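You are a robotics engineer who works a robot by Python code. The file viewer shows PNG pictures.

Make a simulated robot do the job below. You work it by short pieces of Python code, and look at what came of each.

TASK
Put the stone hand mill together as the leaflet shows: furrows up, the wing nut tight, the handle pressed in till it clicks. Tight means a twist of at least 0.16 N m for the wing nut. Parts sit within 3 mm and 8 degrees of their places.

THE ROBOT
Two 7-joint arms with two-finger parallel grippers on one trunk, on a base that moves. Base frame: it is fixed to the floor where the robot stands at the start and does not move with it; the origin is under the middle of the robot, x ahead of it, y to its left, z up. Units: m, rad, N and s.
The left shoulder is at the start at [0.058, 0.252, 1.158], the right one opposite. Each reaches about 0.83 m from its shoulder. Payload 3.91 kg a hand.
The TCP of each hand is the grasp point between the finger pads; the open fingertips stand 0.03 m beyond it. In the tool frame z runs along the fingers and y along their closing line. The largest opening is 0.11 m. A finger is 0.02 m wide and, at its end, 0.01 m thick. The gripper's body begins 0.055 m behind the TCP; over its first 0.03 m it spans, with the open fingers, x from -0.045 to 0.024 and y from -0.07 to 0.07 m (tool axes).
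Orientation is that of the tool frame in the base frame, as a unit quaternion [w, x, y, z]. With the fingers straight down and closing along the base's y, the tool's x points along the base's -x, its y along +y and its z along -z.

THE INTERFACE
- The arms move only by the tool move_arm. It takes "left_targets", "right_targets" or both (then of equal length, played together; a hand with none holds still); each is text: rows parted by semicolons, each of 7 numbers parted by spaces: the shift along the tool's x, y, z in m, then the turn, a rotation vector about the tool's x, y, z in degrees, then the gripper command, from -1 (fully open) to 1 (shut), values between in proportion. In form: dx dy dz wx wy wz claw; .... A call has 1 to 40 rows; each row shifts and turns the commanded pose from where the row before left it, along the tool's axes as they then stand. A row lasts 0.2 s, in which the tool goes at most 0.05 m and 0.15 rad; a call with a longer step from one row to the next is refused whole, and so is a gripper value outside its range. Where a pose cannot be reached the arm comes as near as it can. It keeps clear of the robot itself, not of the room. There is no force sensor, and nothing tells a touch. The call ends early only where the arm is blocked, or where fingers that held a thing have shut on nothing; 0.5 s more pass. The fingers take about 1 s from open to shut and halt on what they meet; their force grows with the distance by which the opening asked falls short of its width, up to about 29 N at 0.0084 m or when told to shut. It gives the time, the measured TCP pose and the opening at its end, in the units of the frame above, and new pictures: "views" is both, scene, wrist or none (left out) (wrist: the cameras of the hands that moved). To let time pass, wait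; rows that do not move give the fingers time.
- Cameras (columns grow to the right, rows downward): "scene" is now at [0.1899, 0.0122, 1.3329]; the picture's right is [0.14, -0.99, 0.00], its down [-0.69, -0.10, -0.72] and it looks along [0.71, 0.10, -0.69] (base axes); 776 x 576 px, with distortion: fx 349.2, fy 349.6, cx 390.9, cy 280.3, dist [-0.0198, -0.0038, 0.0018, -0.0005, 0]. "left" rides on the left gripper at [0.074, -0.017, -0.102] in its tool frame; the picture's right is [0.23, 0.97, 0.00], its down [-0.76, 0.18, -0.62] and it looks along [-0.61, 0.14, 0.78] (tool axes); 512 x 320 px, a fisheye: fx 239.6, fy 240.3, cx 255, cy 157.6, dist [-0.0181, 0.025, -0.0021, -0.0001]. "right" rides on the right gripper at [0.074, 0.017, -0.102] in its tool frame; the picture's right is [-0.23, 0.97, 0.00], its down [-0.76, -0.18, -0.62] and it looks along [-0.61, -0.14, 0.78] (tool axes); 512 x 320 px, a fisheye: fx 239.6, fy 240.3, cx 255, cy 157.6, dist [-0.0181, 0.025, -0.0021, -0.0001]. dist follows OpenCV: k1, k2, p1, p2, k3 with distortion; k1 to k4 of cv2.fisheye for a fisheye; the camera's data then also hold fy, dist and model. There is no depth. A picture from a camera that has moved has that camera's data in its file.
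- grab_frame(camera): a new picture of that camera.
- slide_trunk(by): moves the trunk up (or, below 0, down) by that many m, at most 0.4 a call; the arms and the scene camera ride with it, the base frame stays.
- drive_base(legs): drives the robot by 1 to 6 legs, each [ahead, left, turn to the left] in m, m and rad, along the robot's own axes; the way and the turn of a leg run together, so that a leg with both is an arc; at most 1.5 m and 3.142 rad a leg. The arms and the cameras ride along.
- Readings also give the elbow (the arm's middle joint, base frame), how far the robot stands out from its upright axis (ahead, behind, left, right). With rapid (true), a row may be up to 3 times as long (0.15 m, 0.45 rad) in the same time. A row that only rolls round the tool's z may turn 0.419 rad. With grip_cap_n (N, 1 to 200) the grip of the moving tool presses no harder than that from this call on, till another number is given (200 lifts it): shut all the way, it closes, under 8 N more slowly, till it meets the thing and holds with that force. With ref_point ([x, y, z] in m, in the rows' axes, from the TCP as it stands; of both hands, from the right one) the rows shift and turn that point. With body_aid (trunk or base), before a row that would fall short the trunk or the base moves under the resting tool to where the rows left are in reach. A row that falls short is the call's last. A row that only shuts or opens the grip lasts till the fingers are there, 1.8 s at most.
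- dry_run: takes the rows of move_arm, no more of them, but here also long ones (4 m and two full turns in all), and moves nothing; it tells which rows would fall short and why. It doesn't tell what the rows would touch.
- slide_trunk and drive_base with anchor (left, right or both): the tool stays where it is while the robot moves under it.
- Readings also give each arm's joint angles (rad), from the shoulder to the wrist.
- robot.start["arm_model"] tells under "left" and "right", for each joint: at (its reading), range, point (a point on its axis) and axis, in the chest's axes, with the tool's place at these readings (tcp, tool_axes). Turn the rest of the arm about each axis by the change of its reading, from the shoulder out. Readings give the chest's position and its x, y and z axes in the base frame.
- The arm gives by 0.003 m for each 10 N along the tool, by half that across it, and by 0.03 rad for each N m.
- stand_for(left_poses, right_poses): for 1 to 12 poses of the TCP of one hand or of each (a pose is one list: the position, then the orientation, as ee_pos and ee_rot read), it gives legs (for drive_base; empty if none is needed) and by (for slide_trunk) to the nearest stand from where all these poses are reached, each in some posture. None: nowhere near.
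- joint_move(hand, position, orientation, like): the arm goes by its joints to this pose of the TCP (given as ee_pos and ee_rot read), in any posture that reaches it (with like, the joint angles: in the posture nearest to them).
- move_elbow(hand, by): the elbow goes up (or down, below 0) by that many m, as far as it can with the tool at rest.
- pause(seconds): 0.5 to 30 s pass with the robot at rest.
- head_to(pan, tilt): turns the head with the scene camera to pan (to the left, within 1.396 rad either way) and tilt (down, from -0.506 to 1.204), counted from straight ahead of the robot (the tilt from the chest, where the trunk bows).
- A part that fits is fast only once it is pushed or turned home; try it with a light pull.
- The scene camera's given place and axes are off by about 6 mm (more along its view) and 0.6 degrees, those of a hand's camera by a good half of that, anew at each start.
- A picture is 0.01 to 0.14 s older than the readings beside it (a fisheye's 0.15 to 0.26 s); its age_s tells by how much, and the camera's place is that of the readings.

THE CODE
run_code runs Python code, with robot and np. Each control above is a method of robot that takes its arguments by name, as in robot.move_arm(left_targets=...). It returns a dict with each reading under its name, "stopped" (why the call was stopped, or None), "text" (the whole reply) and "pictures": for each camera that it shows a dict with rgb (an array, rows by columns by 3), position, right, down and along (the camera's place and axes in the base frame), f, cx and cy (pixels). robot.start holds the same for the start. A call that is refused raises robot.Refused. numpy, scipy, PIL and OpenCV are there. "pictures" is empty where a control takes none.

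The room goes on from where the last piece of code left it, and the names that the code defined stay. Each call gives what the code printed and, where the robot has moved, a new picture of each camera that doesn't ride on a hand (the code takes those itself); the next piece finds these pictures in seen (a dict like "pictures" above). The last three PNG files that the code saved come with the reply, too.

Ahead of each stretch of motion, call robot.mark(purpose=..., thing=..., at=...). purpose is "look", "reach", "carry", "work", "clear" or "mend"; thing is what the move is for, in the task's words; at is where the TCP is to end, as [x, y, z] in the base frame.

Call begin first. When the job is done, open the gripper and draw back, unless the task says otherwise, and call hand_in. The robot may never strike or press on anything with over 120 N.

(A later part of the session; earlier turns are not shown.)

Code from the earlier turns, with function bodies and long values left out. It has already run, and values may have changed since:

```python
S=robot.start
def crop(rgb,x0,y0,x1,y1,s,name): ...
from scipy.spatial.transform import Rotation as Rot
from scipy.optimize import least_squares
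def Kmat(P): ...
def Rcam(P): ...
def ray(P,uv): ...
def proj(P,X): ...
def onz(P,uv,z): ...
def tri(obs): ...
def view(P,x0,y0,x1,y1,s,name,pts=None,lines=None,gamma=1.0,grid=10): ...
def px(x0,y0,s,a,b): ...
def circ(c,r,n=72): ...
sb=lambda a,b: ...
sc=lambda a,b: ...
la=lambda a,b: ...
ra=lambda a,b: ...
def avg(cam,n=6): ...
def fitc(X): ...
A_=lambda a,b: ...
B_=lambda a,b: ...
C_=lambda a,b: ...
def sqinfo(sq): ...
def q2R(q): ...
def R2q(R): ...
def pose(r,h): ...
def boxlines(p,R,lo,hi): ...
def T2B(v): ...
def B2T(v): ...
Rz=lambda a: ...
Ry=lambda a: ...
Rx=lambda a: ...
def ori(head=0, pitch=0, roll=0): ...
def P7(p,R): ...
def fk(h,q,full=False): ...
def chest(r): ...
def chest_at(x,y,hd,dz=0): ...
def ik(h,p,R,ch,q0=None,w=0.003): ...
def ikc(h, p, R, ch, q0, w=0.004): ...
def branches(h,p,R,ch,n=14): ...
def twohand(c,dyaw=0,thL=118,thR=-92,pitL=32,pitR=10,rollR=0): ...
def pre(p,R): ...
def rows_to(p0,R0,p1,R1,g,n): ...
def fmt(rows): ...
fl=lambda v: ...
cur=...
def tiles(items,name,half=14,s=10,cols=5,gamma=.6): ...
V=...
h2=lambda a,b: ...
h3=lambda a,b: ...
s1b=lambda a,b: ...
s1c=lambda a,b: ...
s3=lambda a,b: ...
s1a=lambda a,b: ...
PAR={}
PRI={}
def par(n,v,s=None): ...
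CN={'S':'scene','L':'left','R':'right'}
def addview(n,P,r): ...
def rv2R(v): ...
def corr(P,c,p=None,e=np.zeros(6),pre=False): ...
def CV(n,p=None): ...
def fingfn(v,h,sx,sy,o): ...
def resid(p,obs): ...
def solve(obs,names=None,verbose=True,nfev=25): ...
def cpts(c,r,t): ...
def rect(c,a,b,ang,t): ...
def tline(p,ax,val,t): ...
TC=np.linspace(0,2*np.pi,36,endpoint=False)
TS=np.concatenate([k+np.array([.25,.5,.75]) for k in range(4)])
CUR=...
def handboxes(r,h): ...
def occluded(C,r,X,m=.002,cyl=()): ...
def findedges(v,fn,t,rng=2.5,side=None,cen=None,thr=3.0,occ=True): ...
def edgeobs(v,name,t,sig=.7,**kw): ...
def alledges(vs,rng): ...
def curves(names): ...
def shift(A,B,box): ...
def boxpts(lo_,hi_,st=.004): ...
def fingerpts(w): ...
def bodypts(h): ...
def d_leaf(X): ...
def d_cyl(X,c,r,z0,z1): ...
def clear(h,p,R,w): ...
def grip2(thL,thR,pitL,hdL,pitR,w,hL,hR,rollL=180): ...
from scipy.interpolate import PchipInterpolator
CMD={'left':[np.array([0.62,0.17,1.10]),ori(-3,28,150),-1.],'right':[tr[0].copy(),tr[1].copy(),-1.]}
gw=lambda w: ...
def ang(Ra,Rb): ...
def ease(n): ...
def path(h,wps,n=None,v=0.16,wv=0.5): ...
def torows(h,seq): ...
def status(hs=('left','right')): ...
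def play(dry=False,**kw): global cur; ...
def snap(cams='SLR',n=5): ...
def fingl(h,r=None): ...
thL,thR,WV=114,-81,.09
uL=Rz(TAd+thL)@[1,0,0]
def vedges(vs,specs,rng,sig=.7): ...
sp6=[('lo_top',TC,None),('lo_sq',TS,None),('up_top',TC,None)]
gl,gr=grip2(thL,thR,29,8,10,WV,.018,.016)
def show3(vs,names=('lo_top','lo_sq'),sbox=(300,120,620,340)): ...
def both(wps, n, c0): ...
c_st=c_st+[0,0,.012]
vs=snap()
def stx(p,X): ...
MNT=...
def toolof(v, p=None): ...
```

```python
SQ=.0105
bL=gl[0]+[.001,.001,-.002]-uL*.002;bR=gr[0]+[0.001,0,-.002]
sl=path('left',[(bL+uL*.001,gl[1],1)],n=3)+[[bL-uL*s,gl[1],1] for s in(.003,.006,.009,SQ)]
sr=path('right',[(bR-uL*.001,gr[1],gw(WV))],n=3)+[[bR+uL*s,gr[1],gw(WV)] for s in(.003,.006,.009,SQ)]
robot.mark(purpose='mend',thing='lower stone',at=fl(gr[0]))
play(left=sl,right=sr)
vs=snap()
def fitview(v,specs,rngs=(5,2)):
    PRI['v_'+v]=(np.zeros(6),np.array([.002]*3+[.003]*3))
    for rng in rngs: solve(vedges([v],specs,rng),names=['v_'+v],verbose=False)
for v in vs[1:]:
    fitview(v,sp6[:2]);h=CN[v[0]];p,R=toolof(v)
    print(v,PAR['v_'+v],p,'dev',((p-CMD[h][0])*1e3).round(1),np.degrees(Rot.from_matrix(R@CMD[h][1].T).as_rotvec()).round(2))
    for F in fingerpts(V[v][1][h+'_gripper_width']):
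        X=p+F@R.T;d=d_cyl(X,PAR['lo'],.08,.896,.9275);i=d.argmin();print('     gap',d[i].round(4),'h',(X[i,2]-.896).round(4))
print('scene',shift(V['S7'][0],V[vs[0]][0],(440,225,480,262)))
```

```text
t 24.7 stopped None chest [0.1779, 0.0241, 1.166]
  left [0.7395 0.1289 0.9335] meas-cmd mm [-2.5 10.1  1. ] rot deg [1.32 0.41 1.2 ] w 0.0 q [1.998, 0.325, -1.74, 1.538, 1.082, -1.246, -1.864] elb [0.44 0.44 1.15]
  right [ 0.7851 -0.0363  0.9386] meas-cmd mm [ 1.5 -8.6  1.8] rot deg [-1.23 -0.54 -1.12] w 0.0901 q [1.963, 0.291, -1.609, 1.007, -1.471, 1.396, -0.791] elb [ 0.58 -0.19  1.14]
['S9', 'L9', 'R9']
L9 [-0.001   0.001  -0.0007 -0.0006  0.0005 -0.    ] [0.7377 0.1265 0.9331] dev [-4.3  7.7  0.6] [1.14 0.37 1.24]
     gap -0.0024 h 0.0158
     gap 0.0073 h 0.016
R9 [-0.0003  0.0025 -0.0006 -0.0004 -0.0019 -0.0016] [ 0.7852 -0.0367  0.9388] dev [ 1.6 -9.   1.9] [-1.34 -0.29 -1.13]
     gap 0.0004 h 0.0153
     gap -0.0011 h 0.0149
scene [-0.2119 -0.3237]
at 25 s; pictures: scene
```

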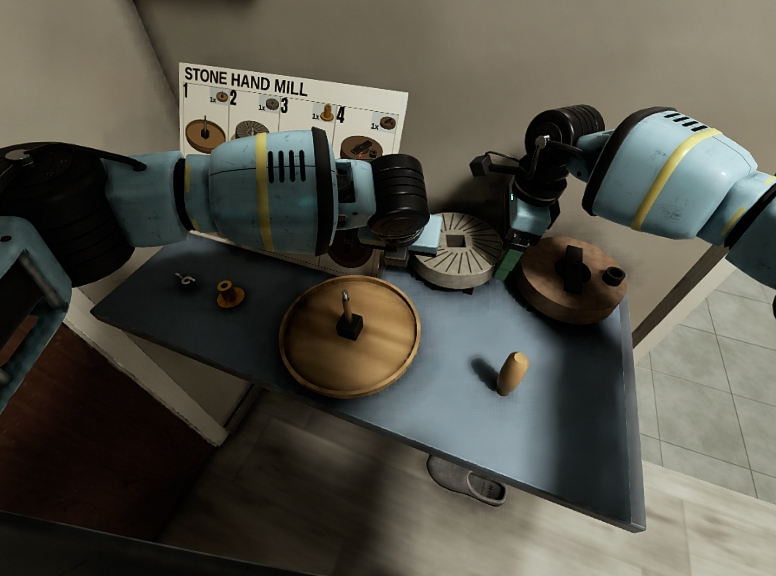

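```python
c_st=PAR['lo'][:3].copy()
robot.mark(purpose='carry',thing='lower stone',at=[0.57,0.10,0.93])
play(**both([(c_st+[0,0,.014],[0,0,0])],4,c_st));c_st=c_st+[0,0,.014]
vs=snap()
spst=[('st_top',TC,None),('st_sq',TS,None)]
def fitstone(vs,rngs=(7,4,2),extra=()):
    for v in vs:
        if v[0]!='S': PRI['v_'+v]=(np.zeros(6),np.array([.001]*3+[.002]*3))
    for rng in rngs: solve([o for v in vs for o in vedges([v],spst,rng if v[0]!='S' else max(2,rng/2))]+list(extra),names=['st']+['v_'+v for v in vs],verbose=False)
    s=PAR['st'];print('stone',s[:3],'tilt',np.degrees(s[3:5]).round(2),'ang',np.degrees(s[5]).round(2))
    Rs=rv2R([s[3],s[4],0])
    for v in vs:
        if v[0]=='S': continue
        h=CN[v[0]];p,R=toolof(v);o=[]
        for F in fingerpts(V[v][1][h+'_gripper_width']):
            X=(p+F@R.T-s[:3])@Rs;d=d_cyl(X,[0,0],.08,-.0315,0);i=d.argmin();o.append((float(d[i].round(4)),float((X[i,2]+.0315).round(4))))
        print(v,'dev',((p-CMD[h][0])*1e3).round(1),'gap,h',o,PAR['v_'+v])
PAR['st'][:3]=c_st-[0,0,.009]
print('in-hand shift px',shift(V['L9'][0],V[vs[1]][0],(330,50,430,170)),shift(V['R9'][0],V[vs[2]][0],(170,5,310,90)),'scene',shift(V['S9'][0],V[vs[0]][0],(445,225,480,262)))
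fitstone(vs)
show3(vs,('st_top','st_sq'))
```

```text
t 25.7 stopped None chest [0.1799, 0.0236, 1.1664]
  left [0.7425 0.1279 0.9378] meas-cmd mm [ 0.5  9.1 -8.7] rot deg [1.43 0.99 1.23] w 0.0 q [2.011, 0.323, -1.73, 1.532, 1.101, -1.258, -1.88] elb [0.44 0.44 1.15]
  right [ 0.7874 -0.0355  0.9446] meas-cmd mm [ 3.8 -7.8 -6.2] rot deg [-1.57  0.12 -1.3 ] w 0.0904 q [1.977, 0.284, -1.606, 0.997, -1.463, 1.419, -0.789] elb [ 0.58 -0.19  1.15]
['S10', 'L10', 'R10']
in-hand shift px [-0.6552  0.7472] [0.3208 1.4598] scene [ 0.6995 -2.1439]
stone [0.7854 0.0429 0.9316] tilt [ 1.46 -1.45] ang 11.5
L10 dev [-1.4  7.6 -7.1] gap,h [(-0.0023, 0.0164), (0.0074, 0.0164)] [-0.0005  0.0005  0.0001  0.0001  0.0004  0.0003]
R10 dev [ 4.2 -8.5 -6.3] gap,h [(0.0003, 0.0171), (-0.0016, 0.0196)] [ 0.0003  0.0004 -0.0001  0.0008  0.0004  0.0002]
at 26 s; pictures: scene, a.png, b.png, c.png
```

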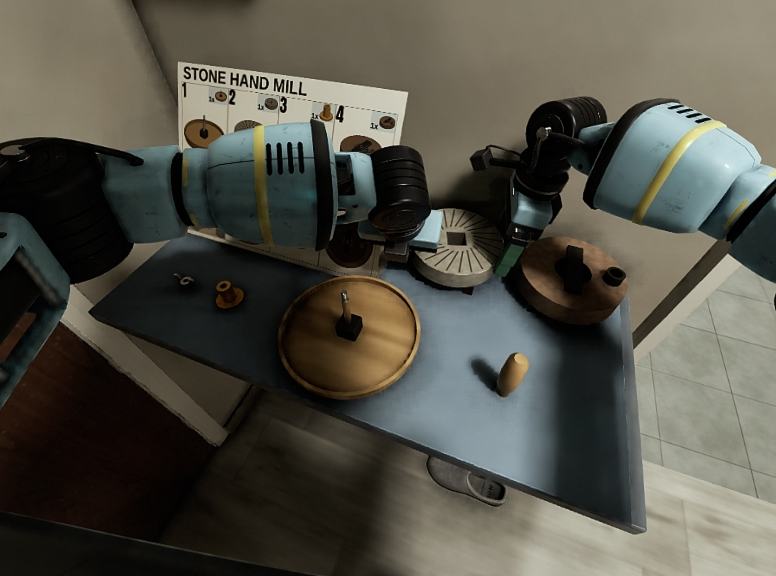

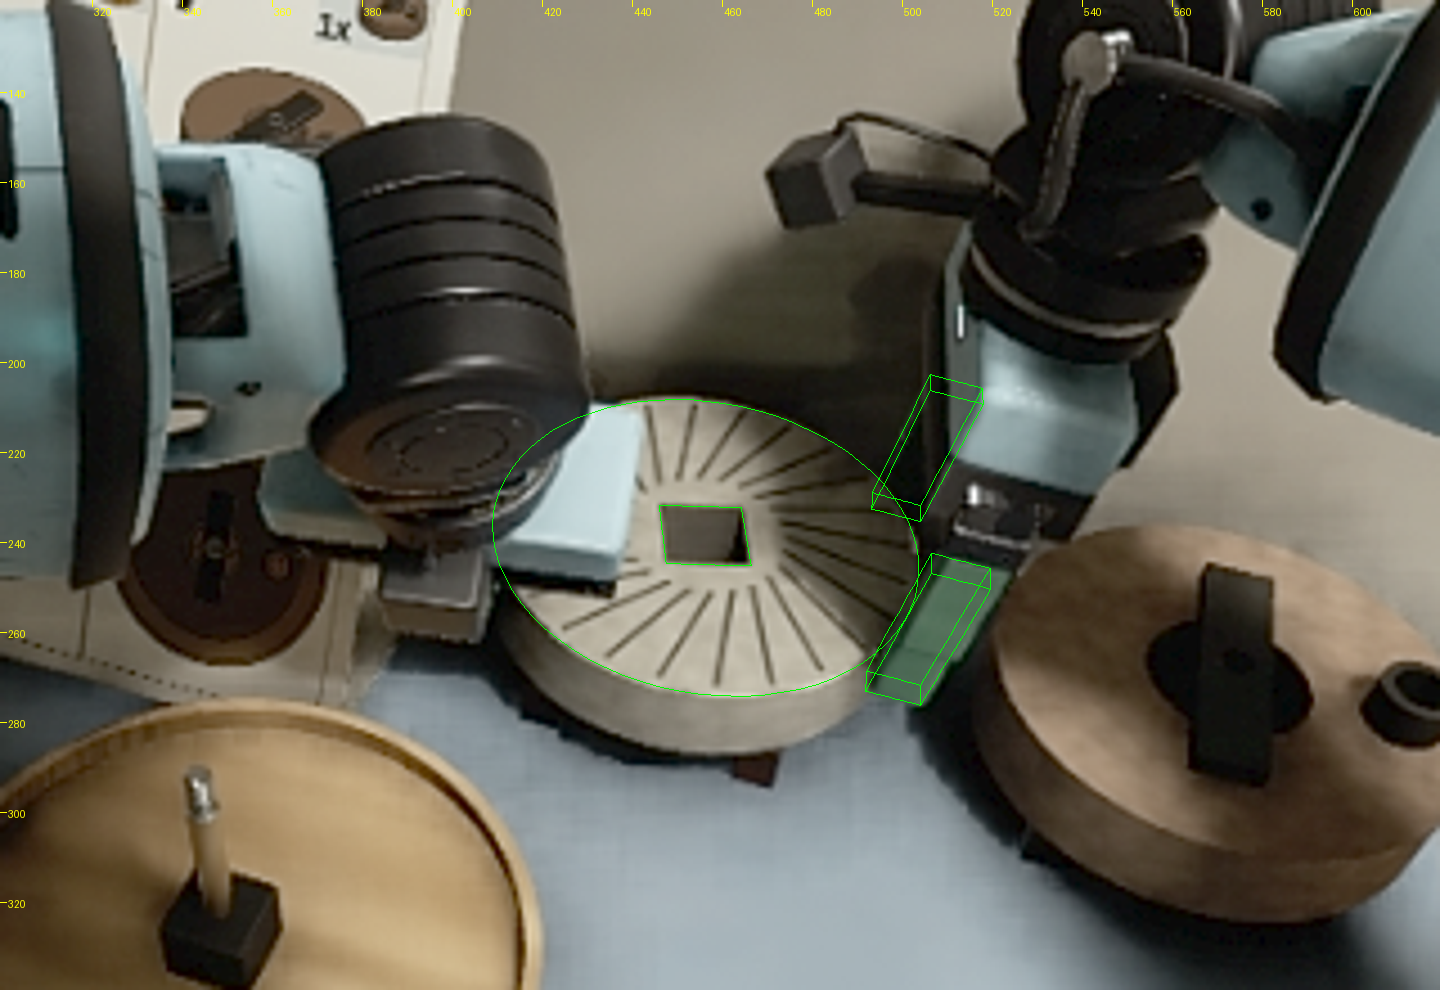

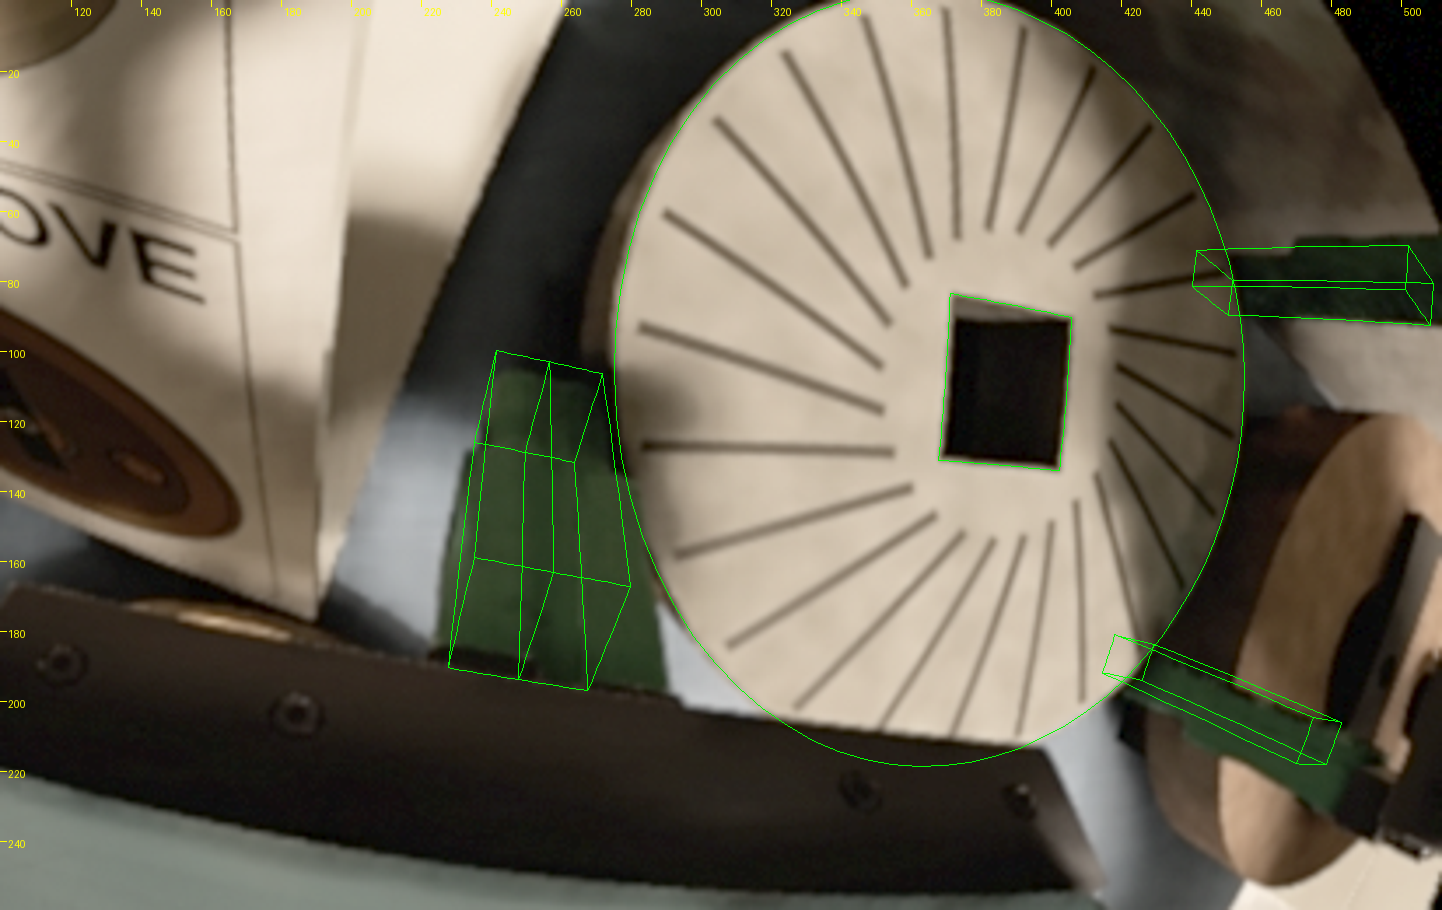

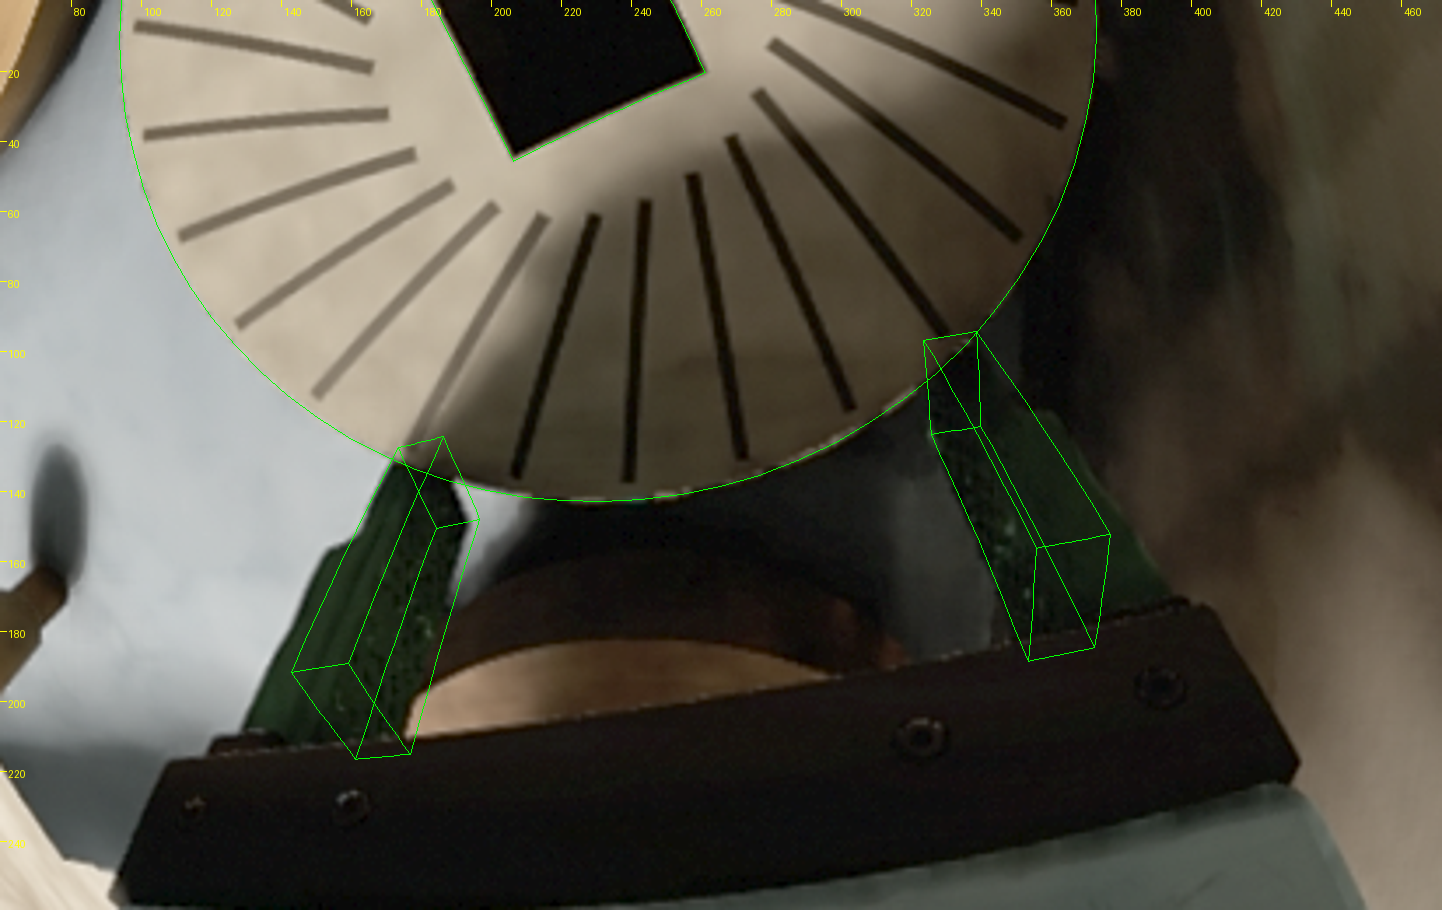

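```python
def jac(h,r,q=None):
    c,C=chest(r);q=np.array(r[h+'_joint angles'] if q is None else q);P,R=fk(h,q);J=np.zeros((6,7))
    for i in range(7):
        dq=q.copy();dq[i]+=1e-5;P1,R1=fk(h,dq);J[:3,i]=C@(P1-P)/1e-5;M=(R1@np.linalg.inv(R));J[3:,i]=C@np.array([M[2,1]-M[1,2],M[0,2]-M[2,0],M[1,0]-M[0,1]])/2e-5
    return J
cm7={'left':gl[0]+[.001,.001,0]-uL*.006,'right':gr[0]+[0,0,-.0003]+uL*.006}
CM={7:cm7,8:{h:cm7[h]+[0,0,.012] for h in cm7},9:{h:CMD[h][0]-[0,0,.014] for h in cm7},10:{h:CMD[h][0].copy() for h in cm7}}
D={}
for k in CM:
    for c in 'LR':
        h=CN[c];r=V[c+str(k)][1];p,R=toolof(c+str(k));p2,R2=pose(r,h)
        D[k,h]=(np.r_[(2*p+p2)/3-CM[k][h],(Rot.from_matrix(R@CMD[h][1].T).as_rotvec()+Rot.from_matrix(R2@CMD[h][1].T).as_rotvec())/2],jac(h,r))
cL=gl[1]@[.01,.01,.0295];cR=gr[1]@[.01,0.015,.0295]
def model(x):
    c=np.exp(x[:7]);out=[];F=x[7:23].reshape(4,4);off=x[23:].reshape(2,6)
    for i,k in enumerate(CM):
        for j,(h,rr,sg) in enumerate((('left',cL,1),('right',cR,-1))):
            f=np.array([sg*F[i,0],sg*F[i,1],F[i,2+j]]);d,J=D[k,h]
            out.append((J@(c*(J.T@np.r_[f,np.cross(rr,f)]))+off[j]-d)/np.array([.0006]*3+[.002]*3))
    out+=[(x[:7]-np.log([1/400,1/400,1/300,1/300,1/150,1/150,1/60]))/1.,[(F[3,2]+7.4)/.3,(F[3,3]+8.6)/.3],off.ravel()/np.tile([.001]*3+[.003]*3,2),F[[0,2],2:].ravel()/3]
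    return np.concatenate(out)
x0=np.r_[np.log([1/300]*7),[-2,6,0,0,-2,6,-3,-3,-3,12,0,0,-3,12,-8,-8],np.zeros(12)]
s=least_squares(model,x0);print(s.cost,'K',np.exp(-s.x[:7]));F=s.x[7:23].reshape(4,4);print(F,np.degrees(np.arctan2(F[:,1],F[:,0])));print(s.x[23:].reshape(2,6))
cj=np.exp(s.x[:7])
def comp(h,r,rr,q=None):
    J=jac(h,r,q);Jp=J[:3]+np.cross(J[3:].T,rr).T;return Jp@np.diag(cj)@Jp.T
print('start',np.diag(comp('left',S,np.zeros(3)))*1e3)
Cs=comp('left',cur,cL)+comp('right',cur,cR);print(Cs*1e3)
for nm,c_,a in(('mid',[0.72,0.05,1.02],-5),('over',[0.596,0.1765,1.035],-19.5),('down',[0.596,0.1765,0.93],-19.5)):
    sq_=both([(c_,[0,0,a])],1,c_st);Z=Rz(a);Ct=0
    for h,rr in(('left',cL),('right',cR)):
        q=ikc(h,*sq_[h][0][:2],chest(cur),np.array(cur[h+'_joint angles']))[0];Ch=Z.T@comp(h,cur,Z@rr,q)@Z;Ct=Ct+Ch;print(nm,h,q.round(2),Ch[:,2]*1e3)
    print(Ct*1e3)
for h,rr in(('left',cL),('right',cR)):print(comp(h,cur,rr)[:,2]*1e3)
```

```text
81.52911311496219 K [ 717.2383 4150.021  1023.5223 1609.4696  285.8661  257.552    37.7295]
[[-3.3022  9.6584 -0.2459 -0.8582]
 [-4.2374 11.4727 -4.9322 -2.4399]
 [-6.7707 25.0806  1.4055  2.4788]
 [-7.9759 25.2447 -7.3295 -8.5811]] [108.8757 110.2717 105.1074 107.5336]
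[[-0.0002  0.0001  0.0015 -0.0014 -0.0007  0.    ]
 [ 0.0003 -0.0008  0.0007  0.0012 -0.0001 -0.0026]]
start [0.163  0.1612 0.1745]
[[0.5693 0.0087 0.5257]
 [0.0087 0.7106 0.051 ]
 [0.5257 0.051  1.2422]]
mid left [ 2.11  0.45 -1.61  1.82  1.19 -1.38 -1.89] [ 0.2219 -0.0537  0.5804]
mid right [ 2.15  0.43 -1.62  1.42 -1.36  1.44 -0.44] [0.1371 0.1327 0.537 ]
[[0.4965 0.0023 0.359 ]
 [0.0023 0.6082 0.079 ]
 [0.359  0.079  1.1174]]
over left [ 2.03  1.03 -1.43  2.28  1.31 -1.35 -2.27] [0.2094 0.0186 0.4465]
over right [ 2.22  0.18 -1.59  1.72 -1.42  1.39  0.36] [0.0548 0.1419 0.3733]
[[0.511  0.0069 0.2642]
 [0.0069 0.5203 0.1605]
 [0.2642 0.1605 0.8198]]
down left [ 1.8   1.03 -1.54  2.28  1.   -1.2  -2.23] [0.2835 0.0327 0.4452]
down right [ 2.02  0.18 -1.68  1.74 -1.64  1.3   0.39] [0.1095 0.1862 0.3733]
[[0.6289 0.0476 0.3929]
 [0.0476 0.5907 0.2189]
 [0.3929 0.2189 0.8185]]
[ 0.2972 -0.0694  0.6401]
[0.2285 0.1204 0.6021]
at 26 s; pictures: none, as the robot has not moved
```

```python
ud=Rz(85)@[1,0,0]
sq_=both([(c_st+[-.003,0,.008],[-1.2,1.4,0])],4,c_st);c_st=c_st+[-.003,0,.008]
for i,f_ in enumerate((.5,.9,1,1)):
    sq_['left'][i][0]=sq_['left'][i][0]-ud*.0045*f_;sq_['right'][i][0]=sq_['right'][i][0]+ud*.0045*f_
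play(**sq_)
vs=snap()
PAR['st']=PAR['st']+np.r_[-.003,0,.008,np.radians([-1.2,1.4,0])]
fitstone(vs)
show3(vs,('st_top','st_sq'))
```

```text
t 27.0 stopped None chest [0.18, 0.0236, 1.1665]
  left [0.7408 0.1272 0.9482] meas-cmd mm [ 2.1 12.8 -5.7] rot deg [1.72 0.8  1.56] w 0.0 q [2.019, 0.325, -1.71, 1.529, 1.141, -1.276, -1.892] elb [0.44 0.44 1.16]
  right [ 0.7853 -0.0361  0.9531] meas-cmd mm [  4.1 -13.1  -7.2] rot deg [-2.19  0.14 -1.23] w 0.0909 q [1.995, 0.258, -1.609, 0.956, -1.452, 1.471, -0.798] elb [ 0.58 -0.18  1.15]
['S11', 'L11', 'R11']
stone [0.7841 0.0421 0.9388] tilt [ 1.8  -1.51] ang 11.07
L11 dev [ 1.4 11.5 -7.2] gap,h [(-0.0025, 0.0156), (0.0072, 0.0154)] [-0.0008 -0.0002  0.0006  0.0002 -0.0008 -0.0003]
R11 dev [  5.9 -12.8  -5.5] gap,h [(0.0002, 0.0188), (-0.0017, 0.0238)] [ 0.0003  0.001  -0.0003 -0.0004 -0.0001 -0.0001]
at 27 s; pictures: scene, a.png, b.png, c.png
```

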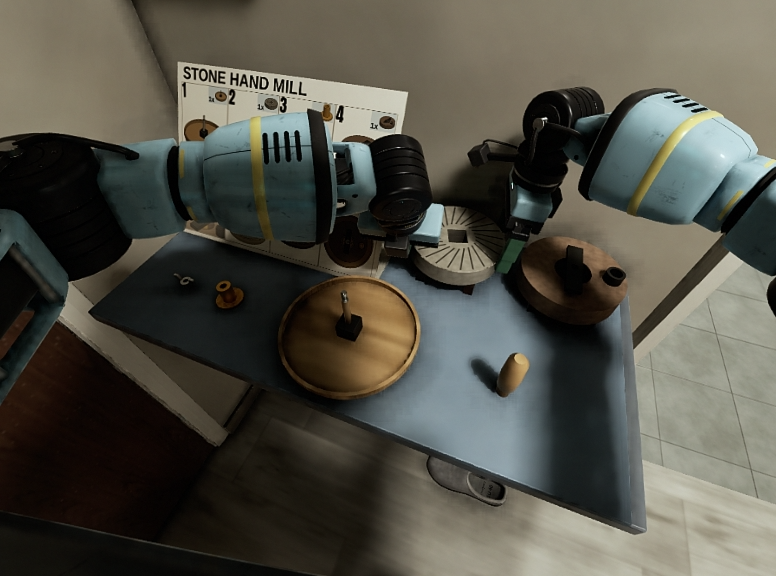

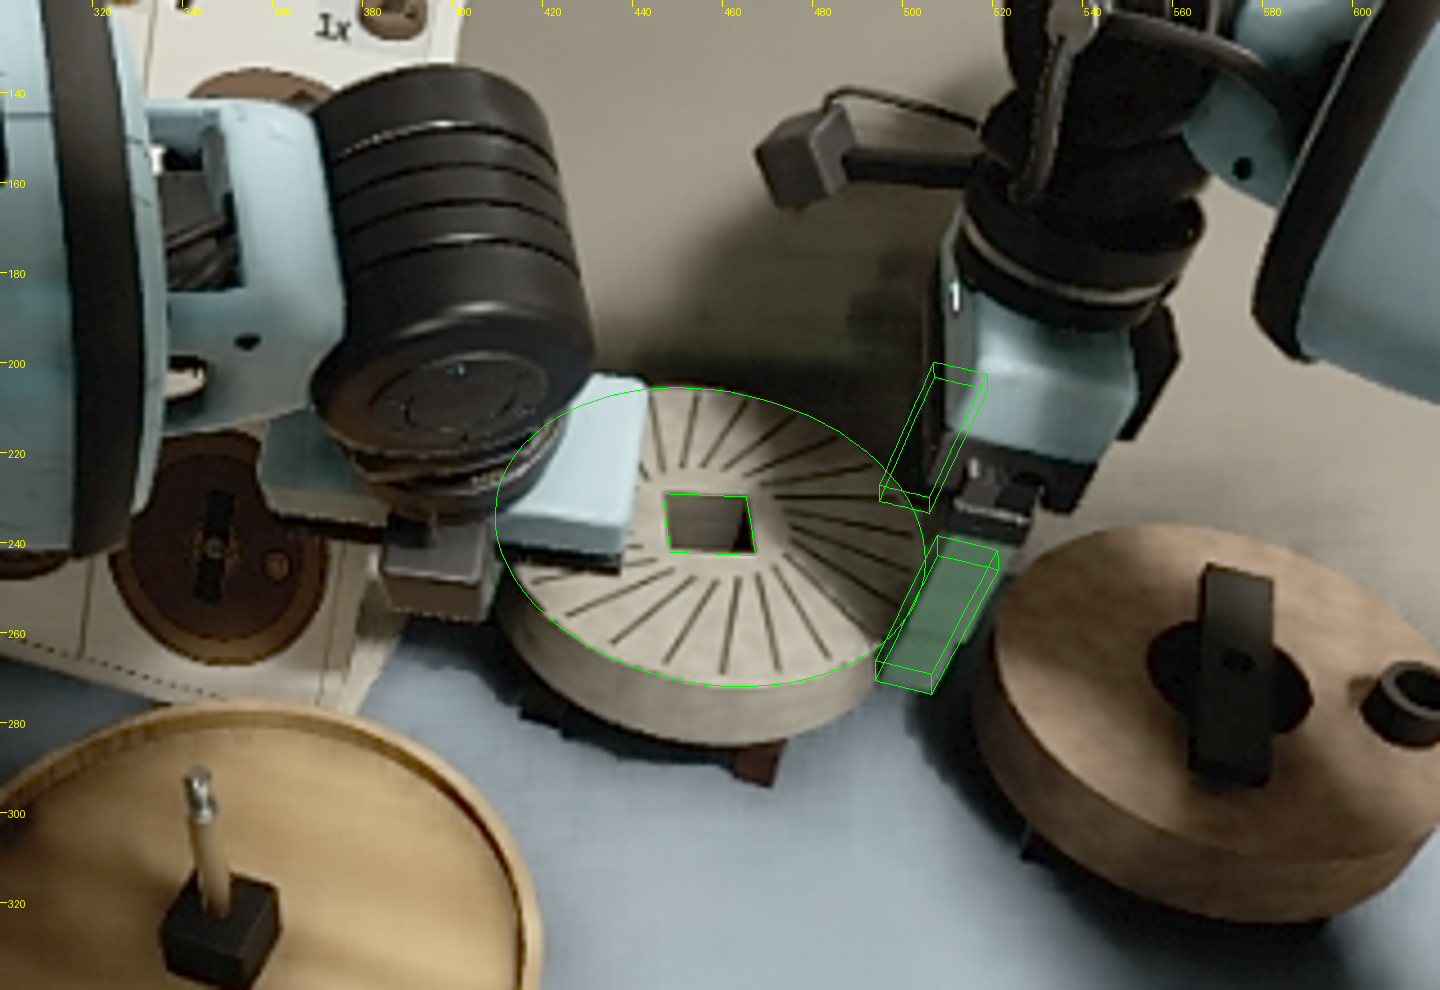

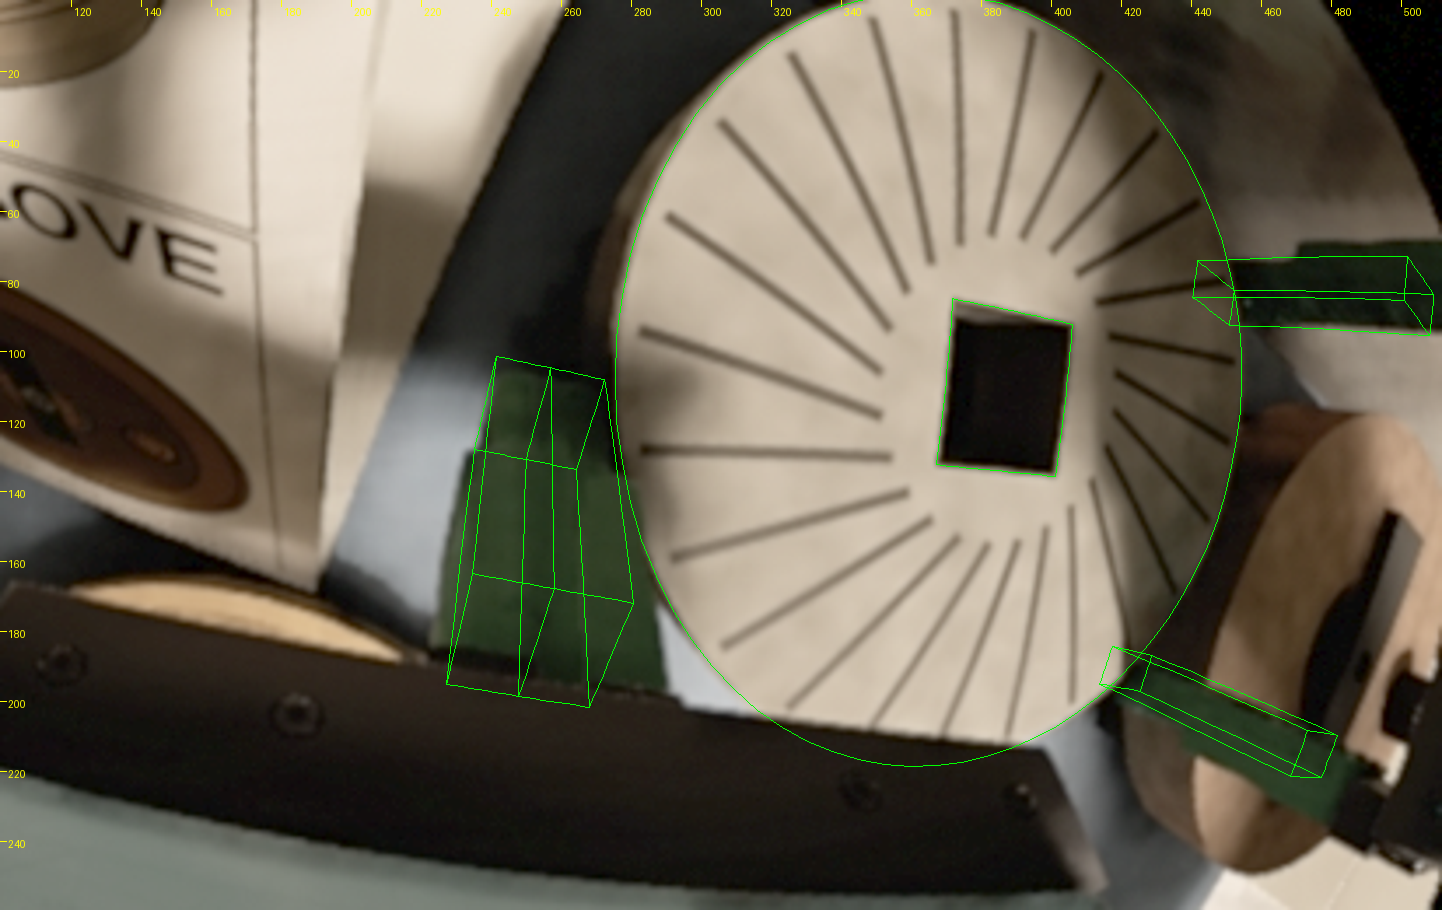

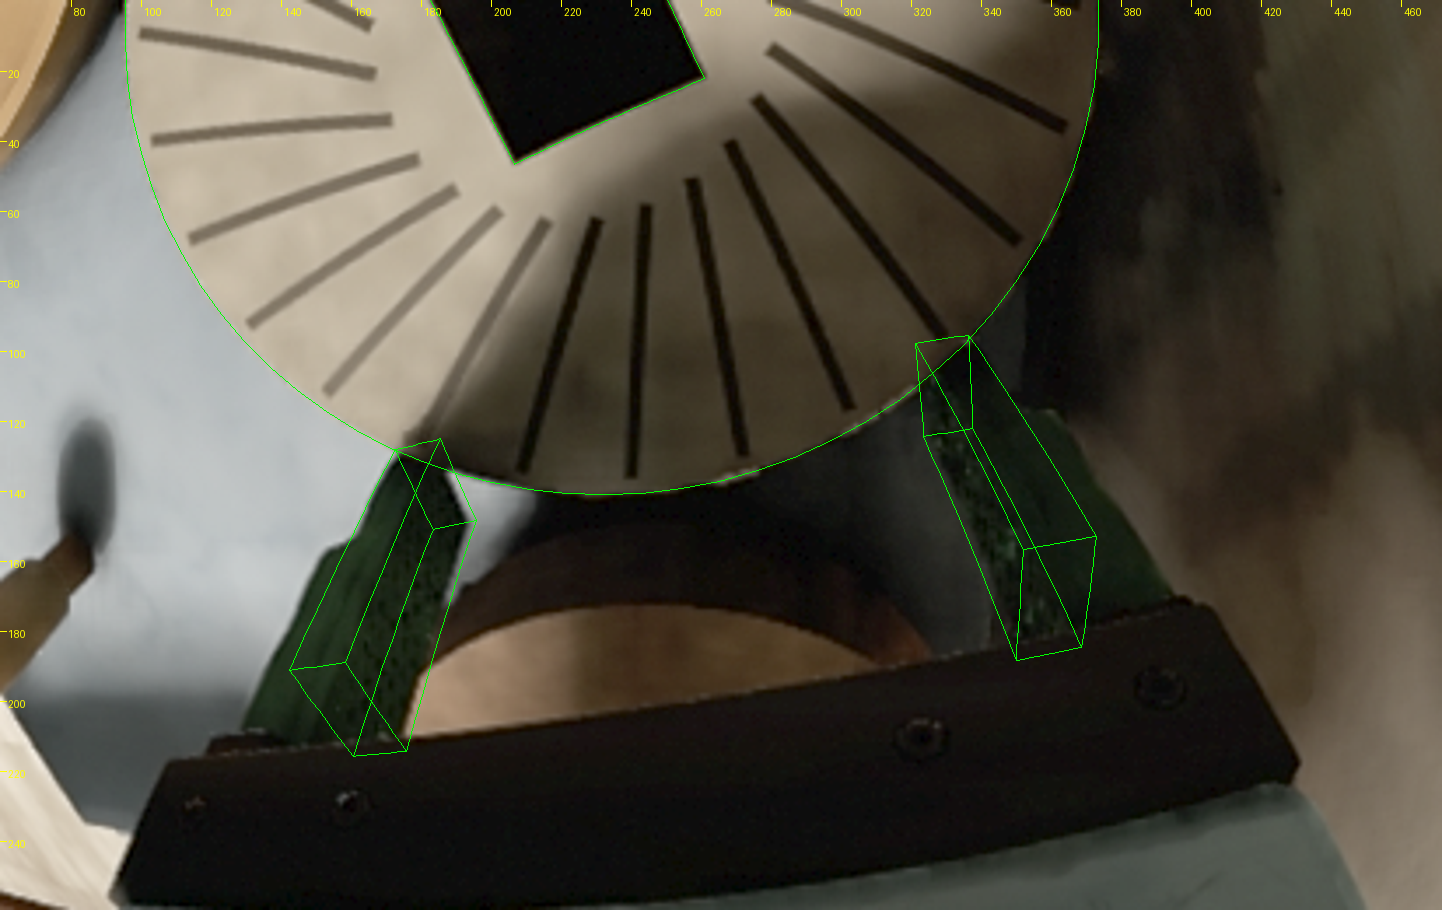

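```python
vs=snap();fitstone(vs,(4,2))
cur=robot.pause(seconds=0.6);status()
vs=snap();fitstone(vs,(4,2))
view(CV(vs[2]),130,80,400,200,5.5,'c.png',gamma=.45,grid=20)
view(CV(vs[1]),200,70,330,200,8,'b.png',gamma=.45,grid=20)
```

```text
['S12', 'L12', 'R12']
stone [0.7841 0.0421 0.9389] tilt [ 1.79 -1.52] ang 11.07
L12 dev [ 1.4 11.5 -7.2] gap,h [(-0.0025, 0.0156), (0.0072, 0.0154)] [-0.0008 -0.0002  0.0006  0.0002 -0.0009 -0.0003]
R12 dev [  5.9 -12.8  -5.5] gap,h [(0.0002, 0.0187), (-0.0017, 0.0237)] [ 0.0003  0.001  -0.0003 -0.0004 -0.0001 -0.0001]
t 27.6 stopped None chest [0.18, 0.0236, 1.1665]
  left [0.7408 0.1274 0.9479] meas-cmd mm [ 2.1 13.  -6. ] rot deg [1.83 1.02 1.58] w 0.0 q [2.019, 0.323, -1.71, 1.527, 1.141, -1.278, -1.892] elb [0.44 0.44 1.16]
  right [ 0.7853 -0.0359  0.9534] meas-cmd mm [  4.1 -12.9  -6.9] rot deg [-2.19  0.14 -1.23] w 0.0909 q [1.995, 0.257, -1.609, 0.956, -1.452, 1.471, -0.798] elb [ 0.58 -0.18  1.15]
['S13', 'L13', 'R13']
stone [0.7842 0.0423 0.9387] tilt [ 1.98 -1.57] ang 11.52
L13 dev [ 1.1 11.5 -6.9] gap,h [(-0.0025, 0.0158), (0.0072, 0.0156)] [-0.0007  0.0001  0.0002  0.0001 -0.0006 -0.    ]
R13 dev [  6.1 -12.5  -5.7] gap,h [(0.0002, 0.0189), (-0.0017, 0.0239)] [ 0.0005  0.0006  0.     -0.0003 -0.     -0.    ]
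at 28 s; pictures: scene, c.png, b.png
```

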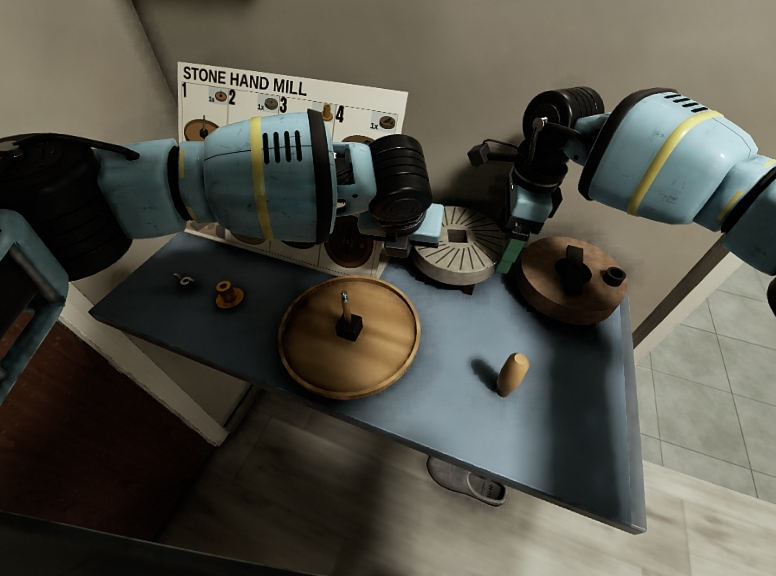

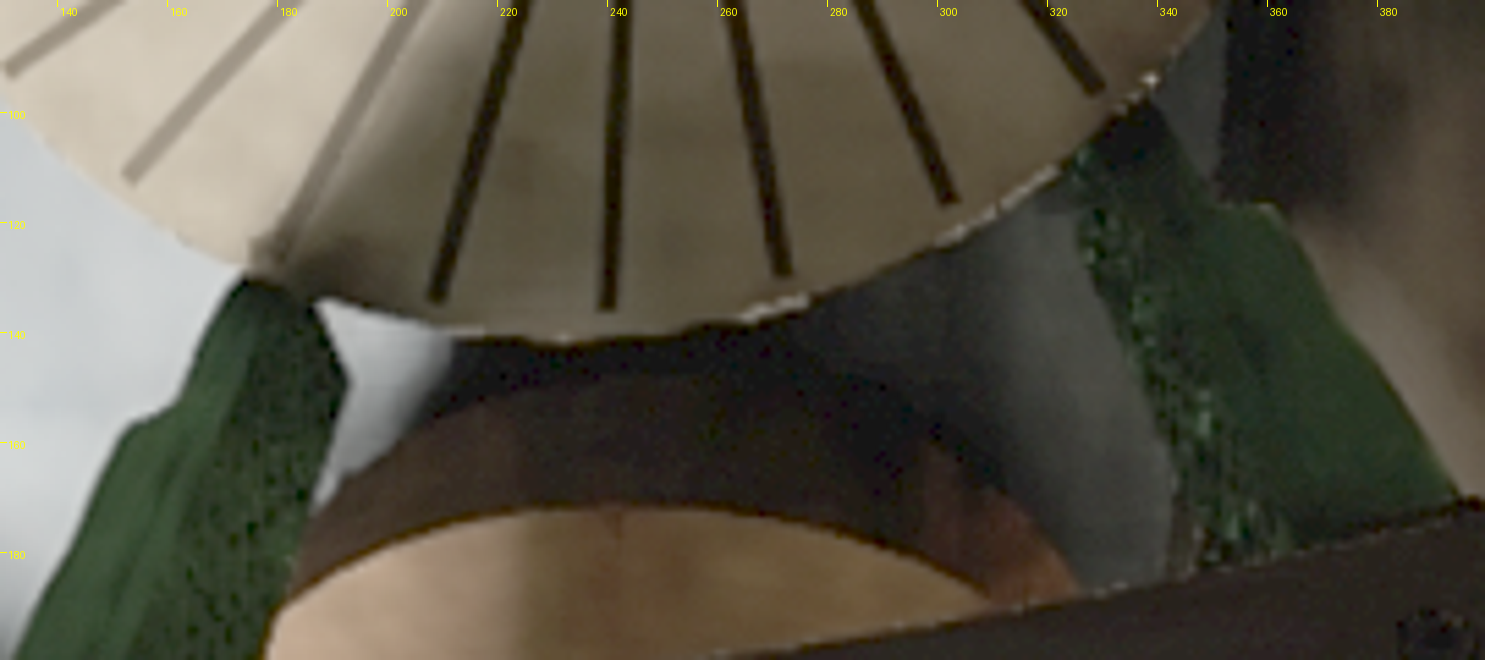

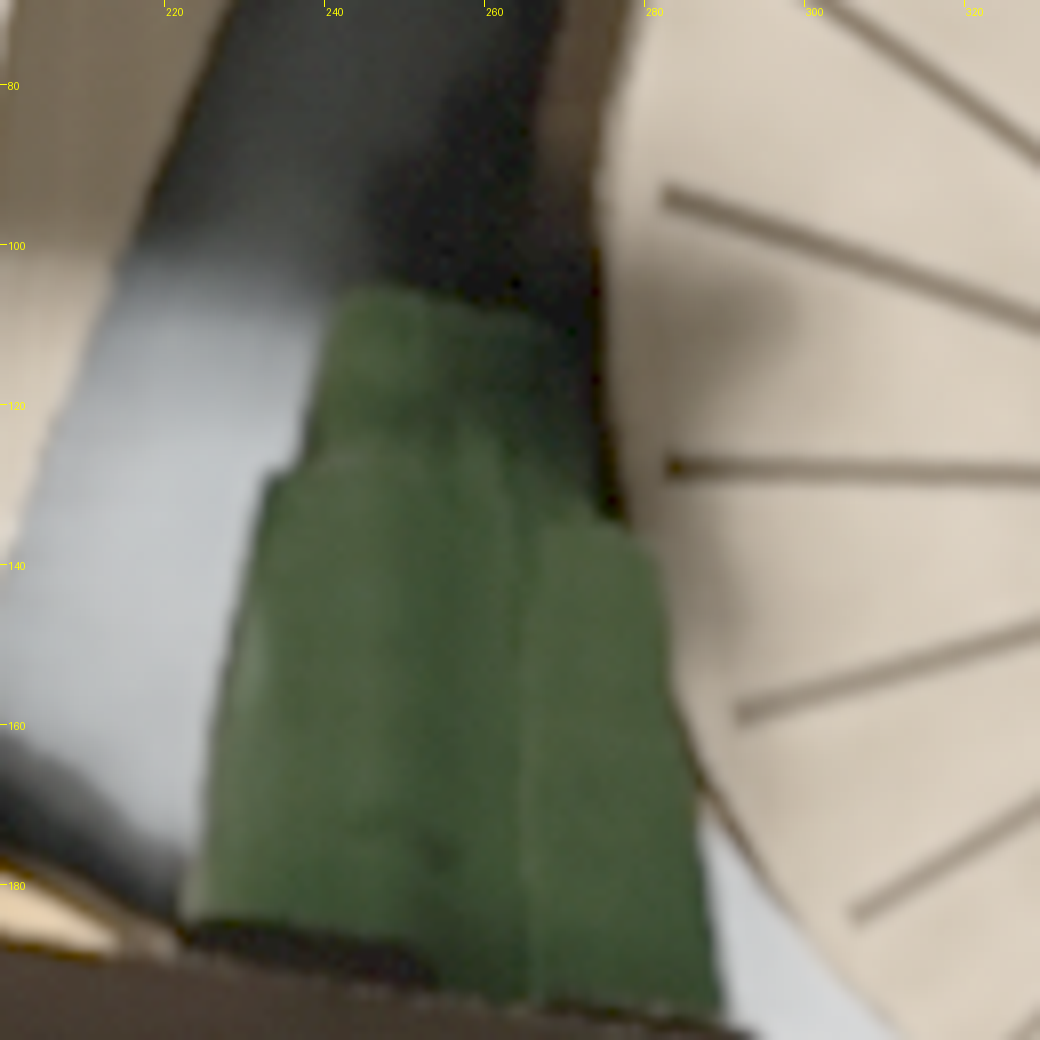

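```python
CMD['right'][2]=gw(.0868)
s1_=both([(c_st+[0,0,.001],[0,0,0])],3,c_st)
s2_=both([(c_st+[-.004,0,.016],[-1.9,1.5,0])],4,c_st);c_st=c_st+[-.004,0,.016]
play(**{h:s1_[h]+s2_[h] for h in s1_})
vs=snap()
PAR['st']=PAR['st']+np.r_[-.004,0,.016,np.radians([-1.9,1.5,0])]
fitstone(vs)
```

```text
t 34.3 stopped None chest [0.1799, 0.0238, 1.1665]
  left [0.7363 0.127  0.9608] meas-cmd mm [ 1.5 12.5 -7.8] rot deg [1.91 1.07 1.78] w 0.0 q [2.03, 0.34, -1.679, 1.536, 1.194, -1.292, -1.908] elb [0.44 0.45 1.16]
  right [ 0.7813 -0.0343  0.9705] meas-cmd mm [  3.8 -11.7  -8. ] rot deg [-2.36  0.16 -1.46] w 0.0909 q [2.026, 0.234, -1.609, 0.934, -1.436, 1.539, -0.785] elb [ 0.58 -0.17  1.16]
['S14', 'L14', 'R14']
stone [0.7797 0.0429 0.9536] tilt [-0.04  0.02] ang 11.02
L14 dev [ 0.8 12.  -8.4] gap,h [(-0.0026, 0.0159), (0.0071, 0.0157)] [-0.0003 -0.0001  0.0003  0.0001 -0.0003 -0.0001]
R14 dev [  5.3 -11.8  -6.3] gap,h [(0.0001, 0.019), (-0.0017, 0.024)] [ 0.0002  0.0006 -0.0003 -0.0001 -0.0001 -0.0001]
at 34 s; pictures: scene
```

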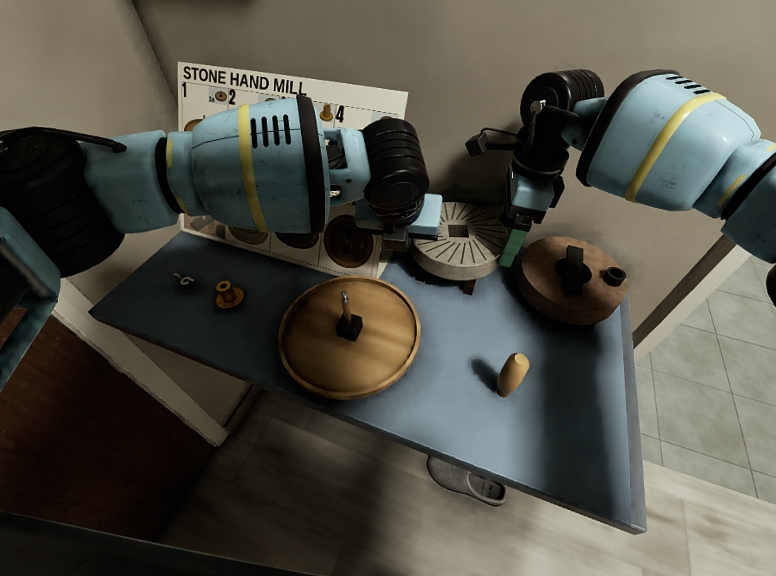

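```python
c0=PAR['st'][:3].copy();SP=np.array([0.5957,0.1766]);BA=-7.6
da=BA-np.degrees(PAR['st'][5])
wps=[([0.748,0.044,1.003],[0,0,da*.15]),([0.675,0.075,1.024],[0,0,da*.5]),([*SP,1.022],[0,0,da])]
N=26;sq_=both(wps,N,c0);e=ease(N);mn={}
for i in range(N):
    Z=sq_['left'][i][1]@CMD['left'][1].T;u=Z@Rz(100)@[1,0,0]
    c=sq_['left'][i][0]-Z@(CMD['left'][0]-c0)
    sq_['left'][i][0]=sq_['left'][i][0]+u*.001*e[i];sq_['right'][i][0]=sq_['right'][i][0]-u*.001*e[i]
    X=np.vstack([cpts(c-[0,0,dz],.08,TC) for dz in(0,.016,.032)])
    d={'st_leaf':d_leaf(X).min(),'st_sp':d_cyl(X,SP,.006,.87,.981).min()}
    for h in('left','right'):
        p,R=pose(cur,h);d.update({h+k:v for k,v in clear(h,c+Z@(p-c0),Z@R,cur[h+'_gripper_width']).items()})
    for k in d: mn[k]=min(mn.get(k,9),round(float(d[k]),3))
print(mn)
dn=both([([*SP,0.925],[0,0,da])],1,c0)
ok=play(dry=True,**{h:sq_[h]+dn[h] for h in sq_})
if ok and min(mn.values())>.007:
    robot.mark(purpose='carry',thing='lower stone',at=fl(dn['right'][0][0]))
    play(**sq_)
    vs=snap(n=3)
    PAR['st']=np.r_[SP,1.024,0,0,np.radians(BA)]
    fitstone(vs)
    show3(vs,('st_top','st_sq','tr_top'),(190,150,510,410))
```

```text
{'st_leaf': 0.03, 'st_sp': 0.011, 'leftleaf': 0.014, 'leftwall': 0.112, 'leftupper': 0.158, 'leftspin': 0.027, 'lefthandle': 0.169, 'rightleaf': 0.092, 'rightwall': 0.031, 'rightupper': 0.028, 'rightspin': 0.078, 'righthandle': 0.074}
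dry: every row is in reach
t 39.9 stopped None chest [0.1794, 0.0239, 1.1669]
  left [0.5784 0.2731 1.0323] meas-cmd mm [ 2.2 13.3 -4.7] rot deg [2.42 0.3  2.11] w 0.0 q [2.15, 1.033, -1.578, 2.255, 1.375, -1.326, -2.238] elb [0.27 0.6  1.19]
  right [0.5723 0.1053 1.0402] meas-cmd mm [-0.3 -8.9 -6.6] rot deg [-3.01  1.03 -0.59] w 0.0908 q [2.213, 0.148, -1.602, 1.628, -1.33, 1.478, 0.304] elb [ 0.57 -0.15  1.22]
['S15', 'L15', 'R15']
stone [0.5949 0.1789 1.023 ] tilt [ 0.26 -0.26] ang -6.99
L15 dev [ 2.6 12.1 -5.4] gap,h [(-0.0028, 0.0174), (0.007, 0.0172)] [-0.0005 -0.0002  0.0009  0.      0.0001 -0.    ]
R15 dev [  1.4 -10.2  -7. ] gap,h [(0.0008, 0.0174), (-0.0009, 0.0226)] [ 0.002   0.001  -0.0006  0.0001  0.0001  0.0001]
at 40 s; pictures: scene, a.png, b.png, c.png
```

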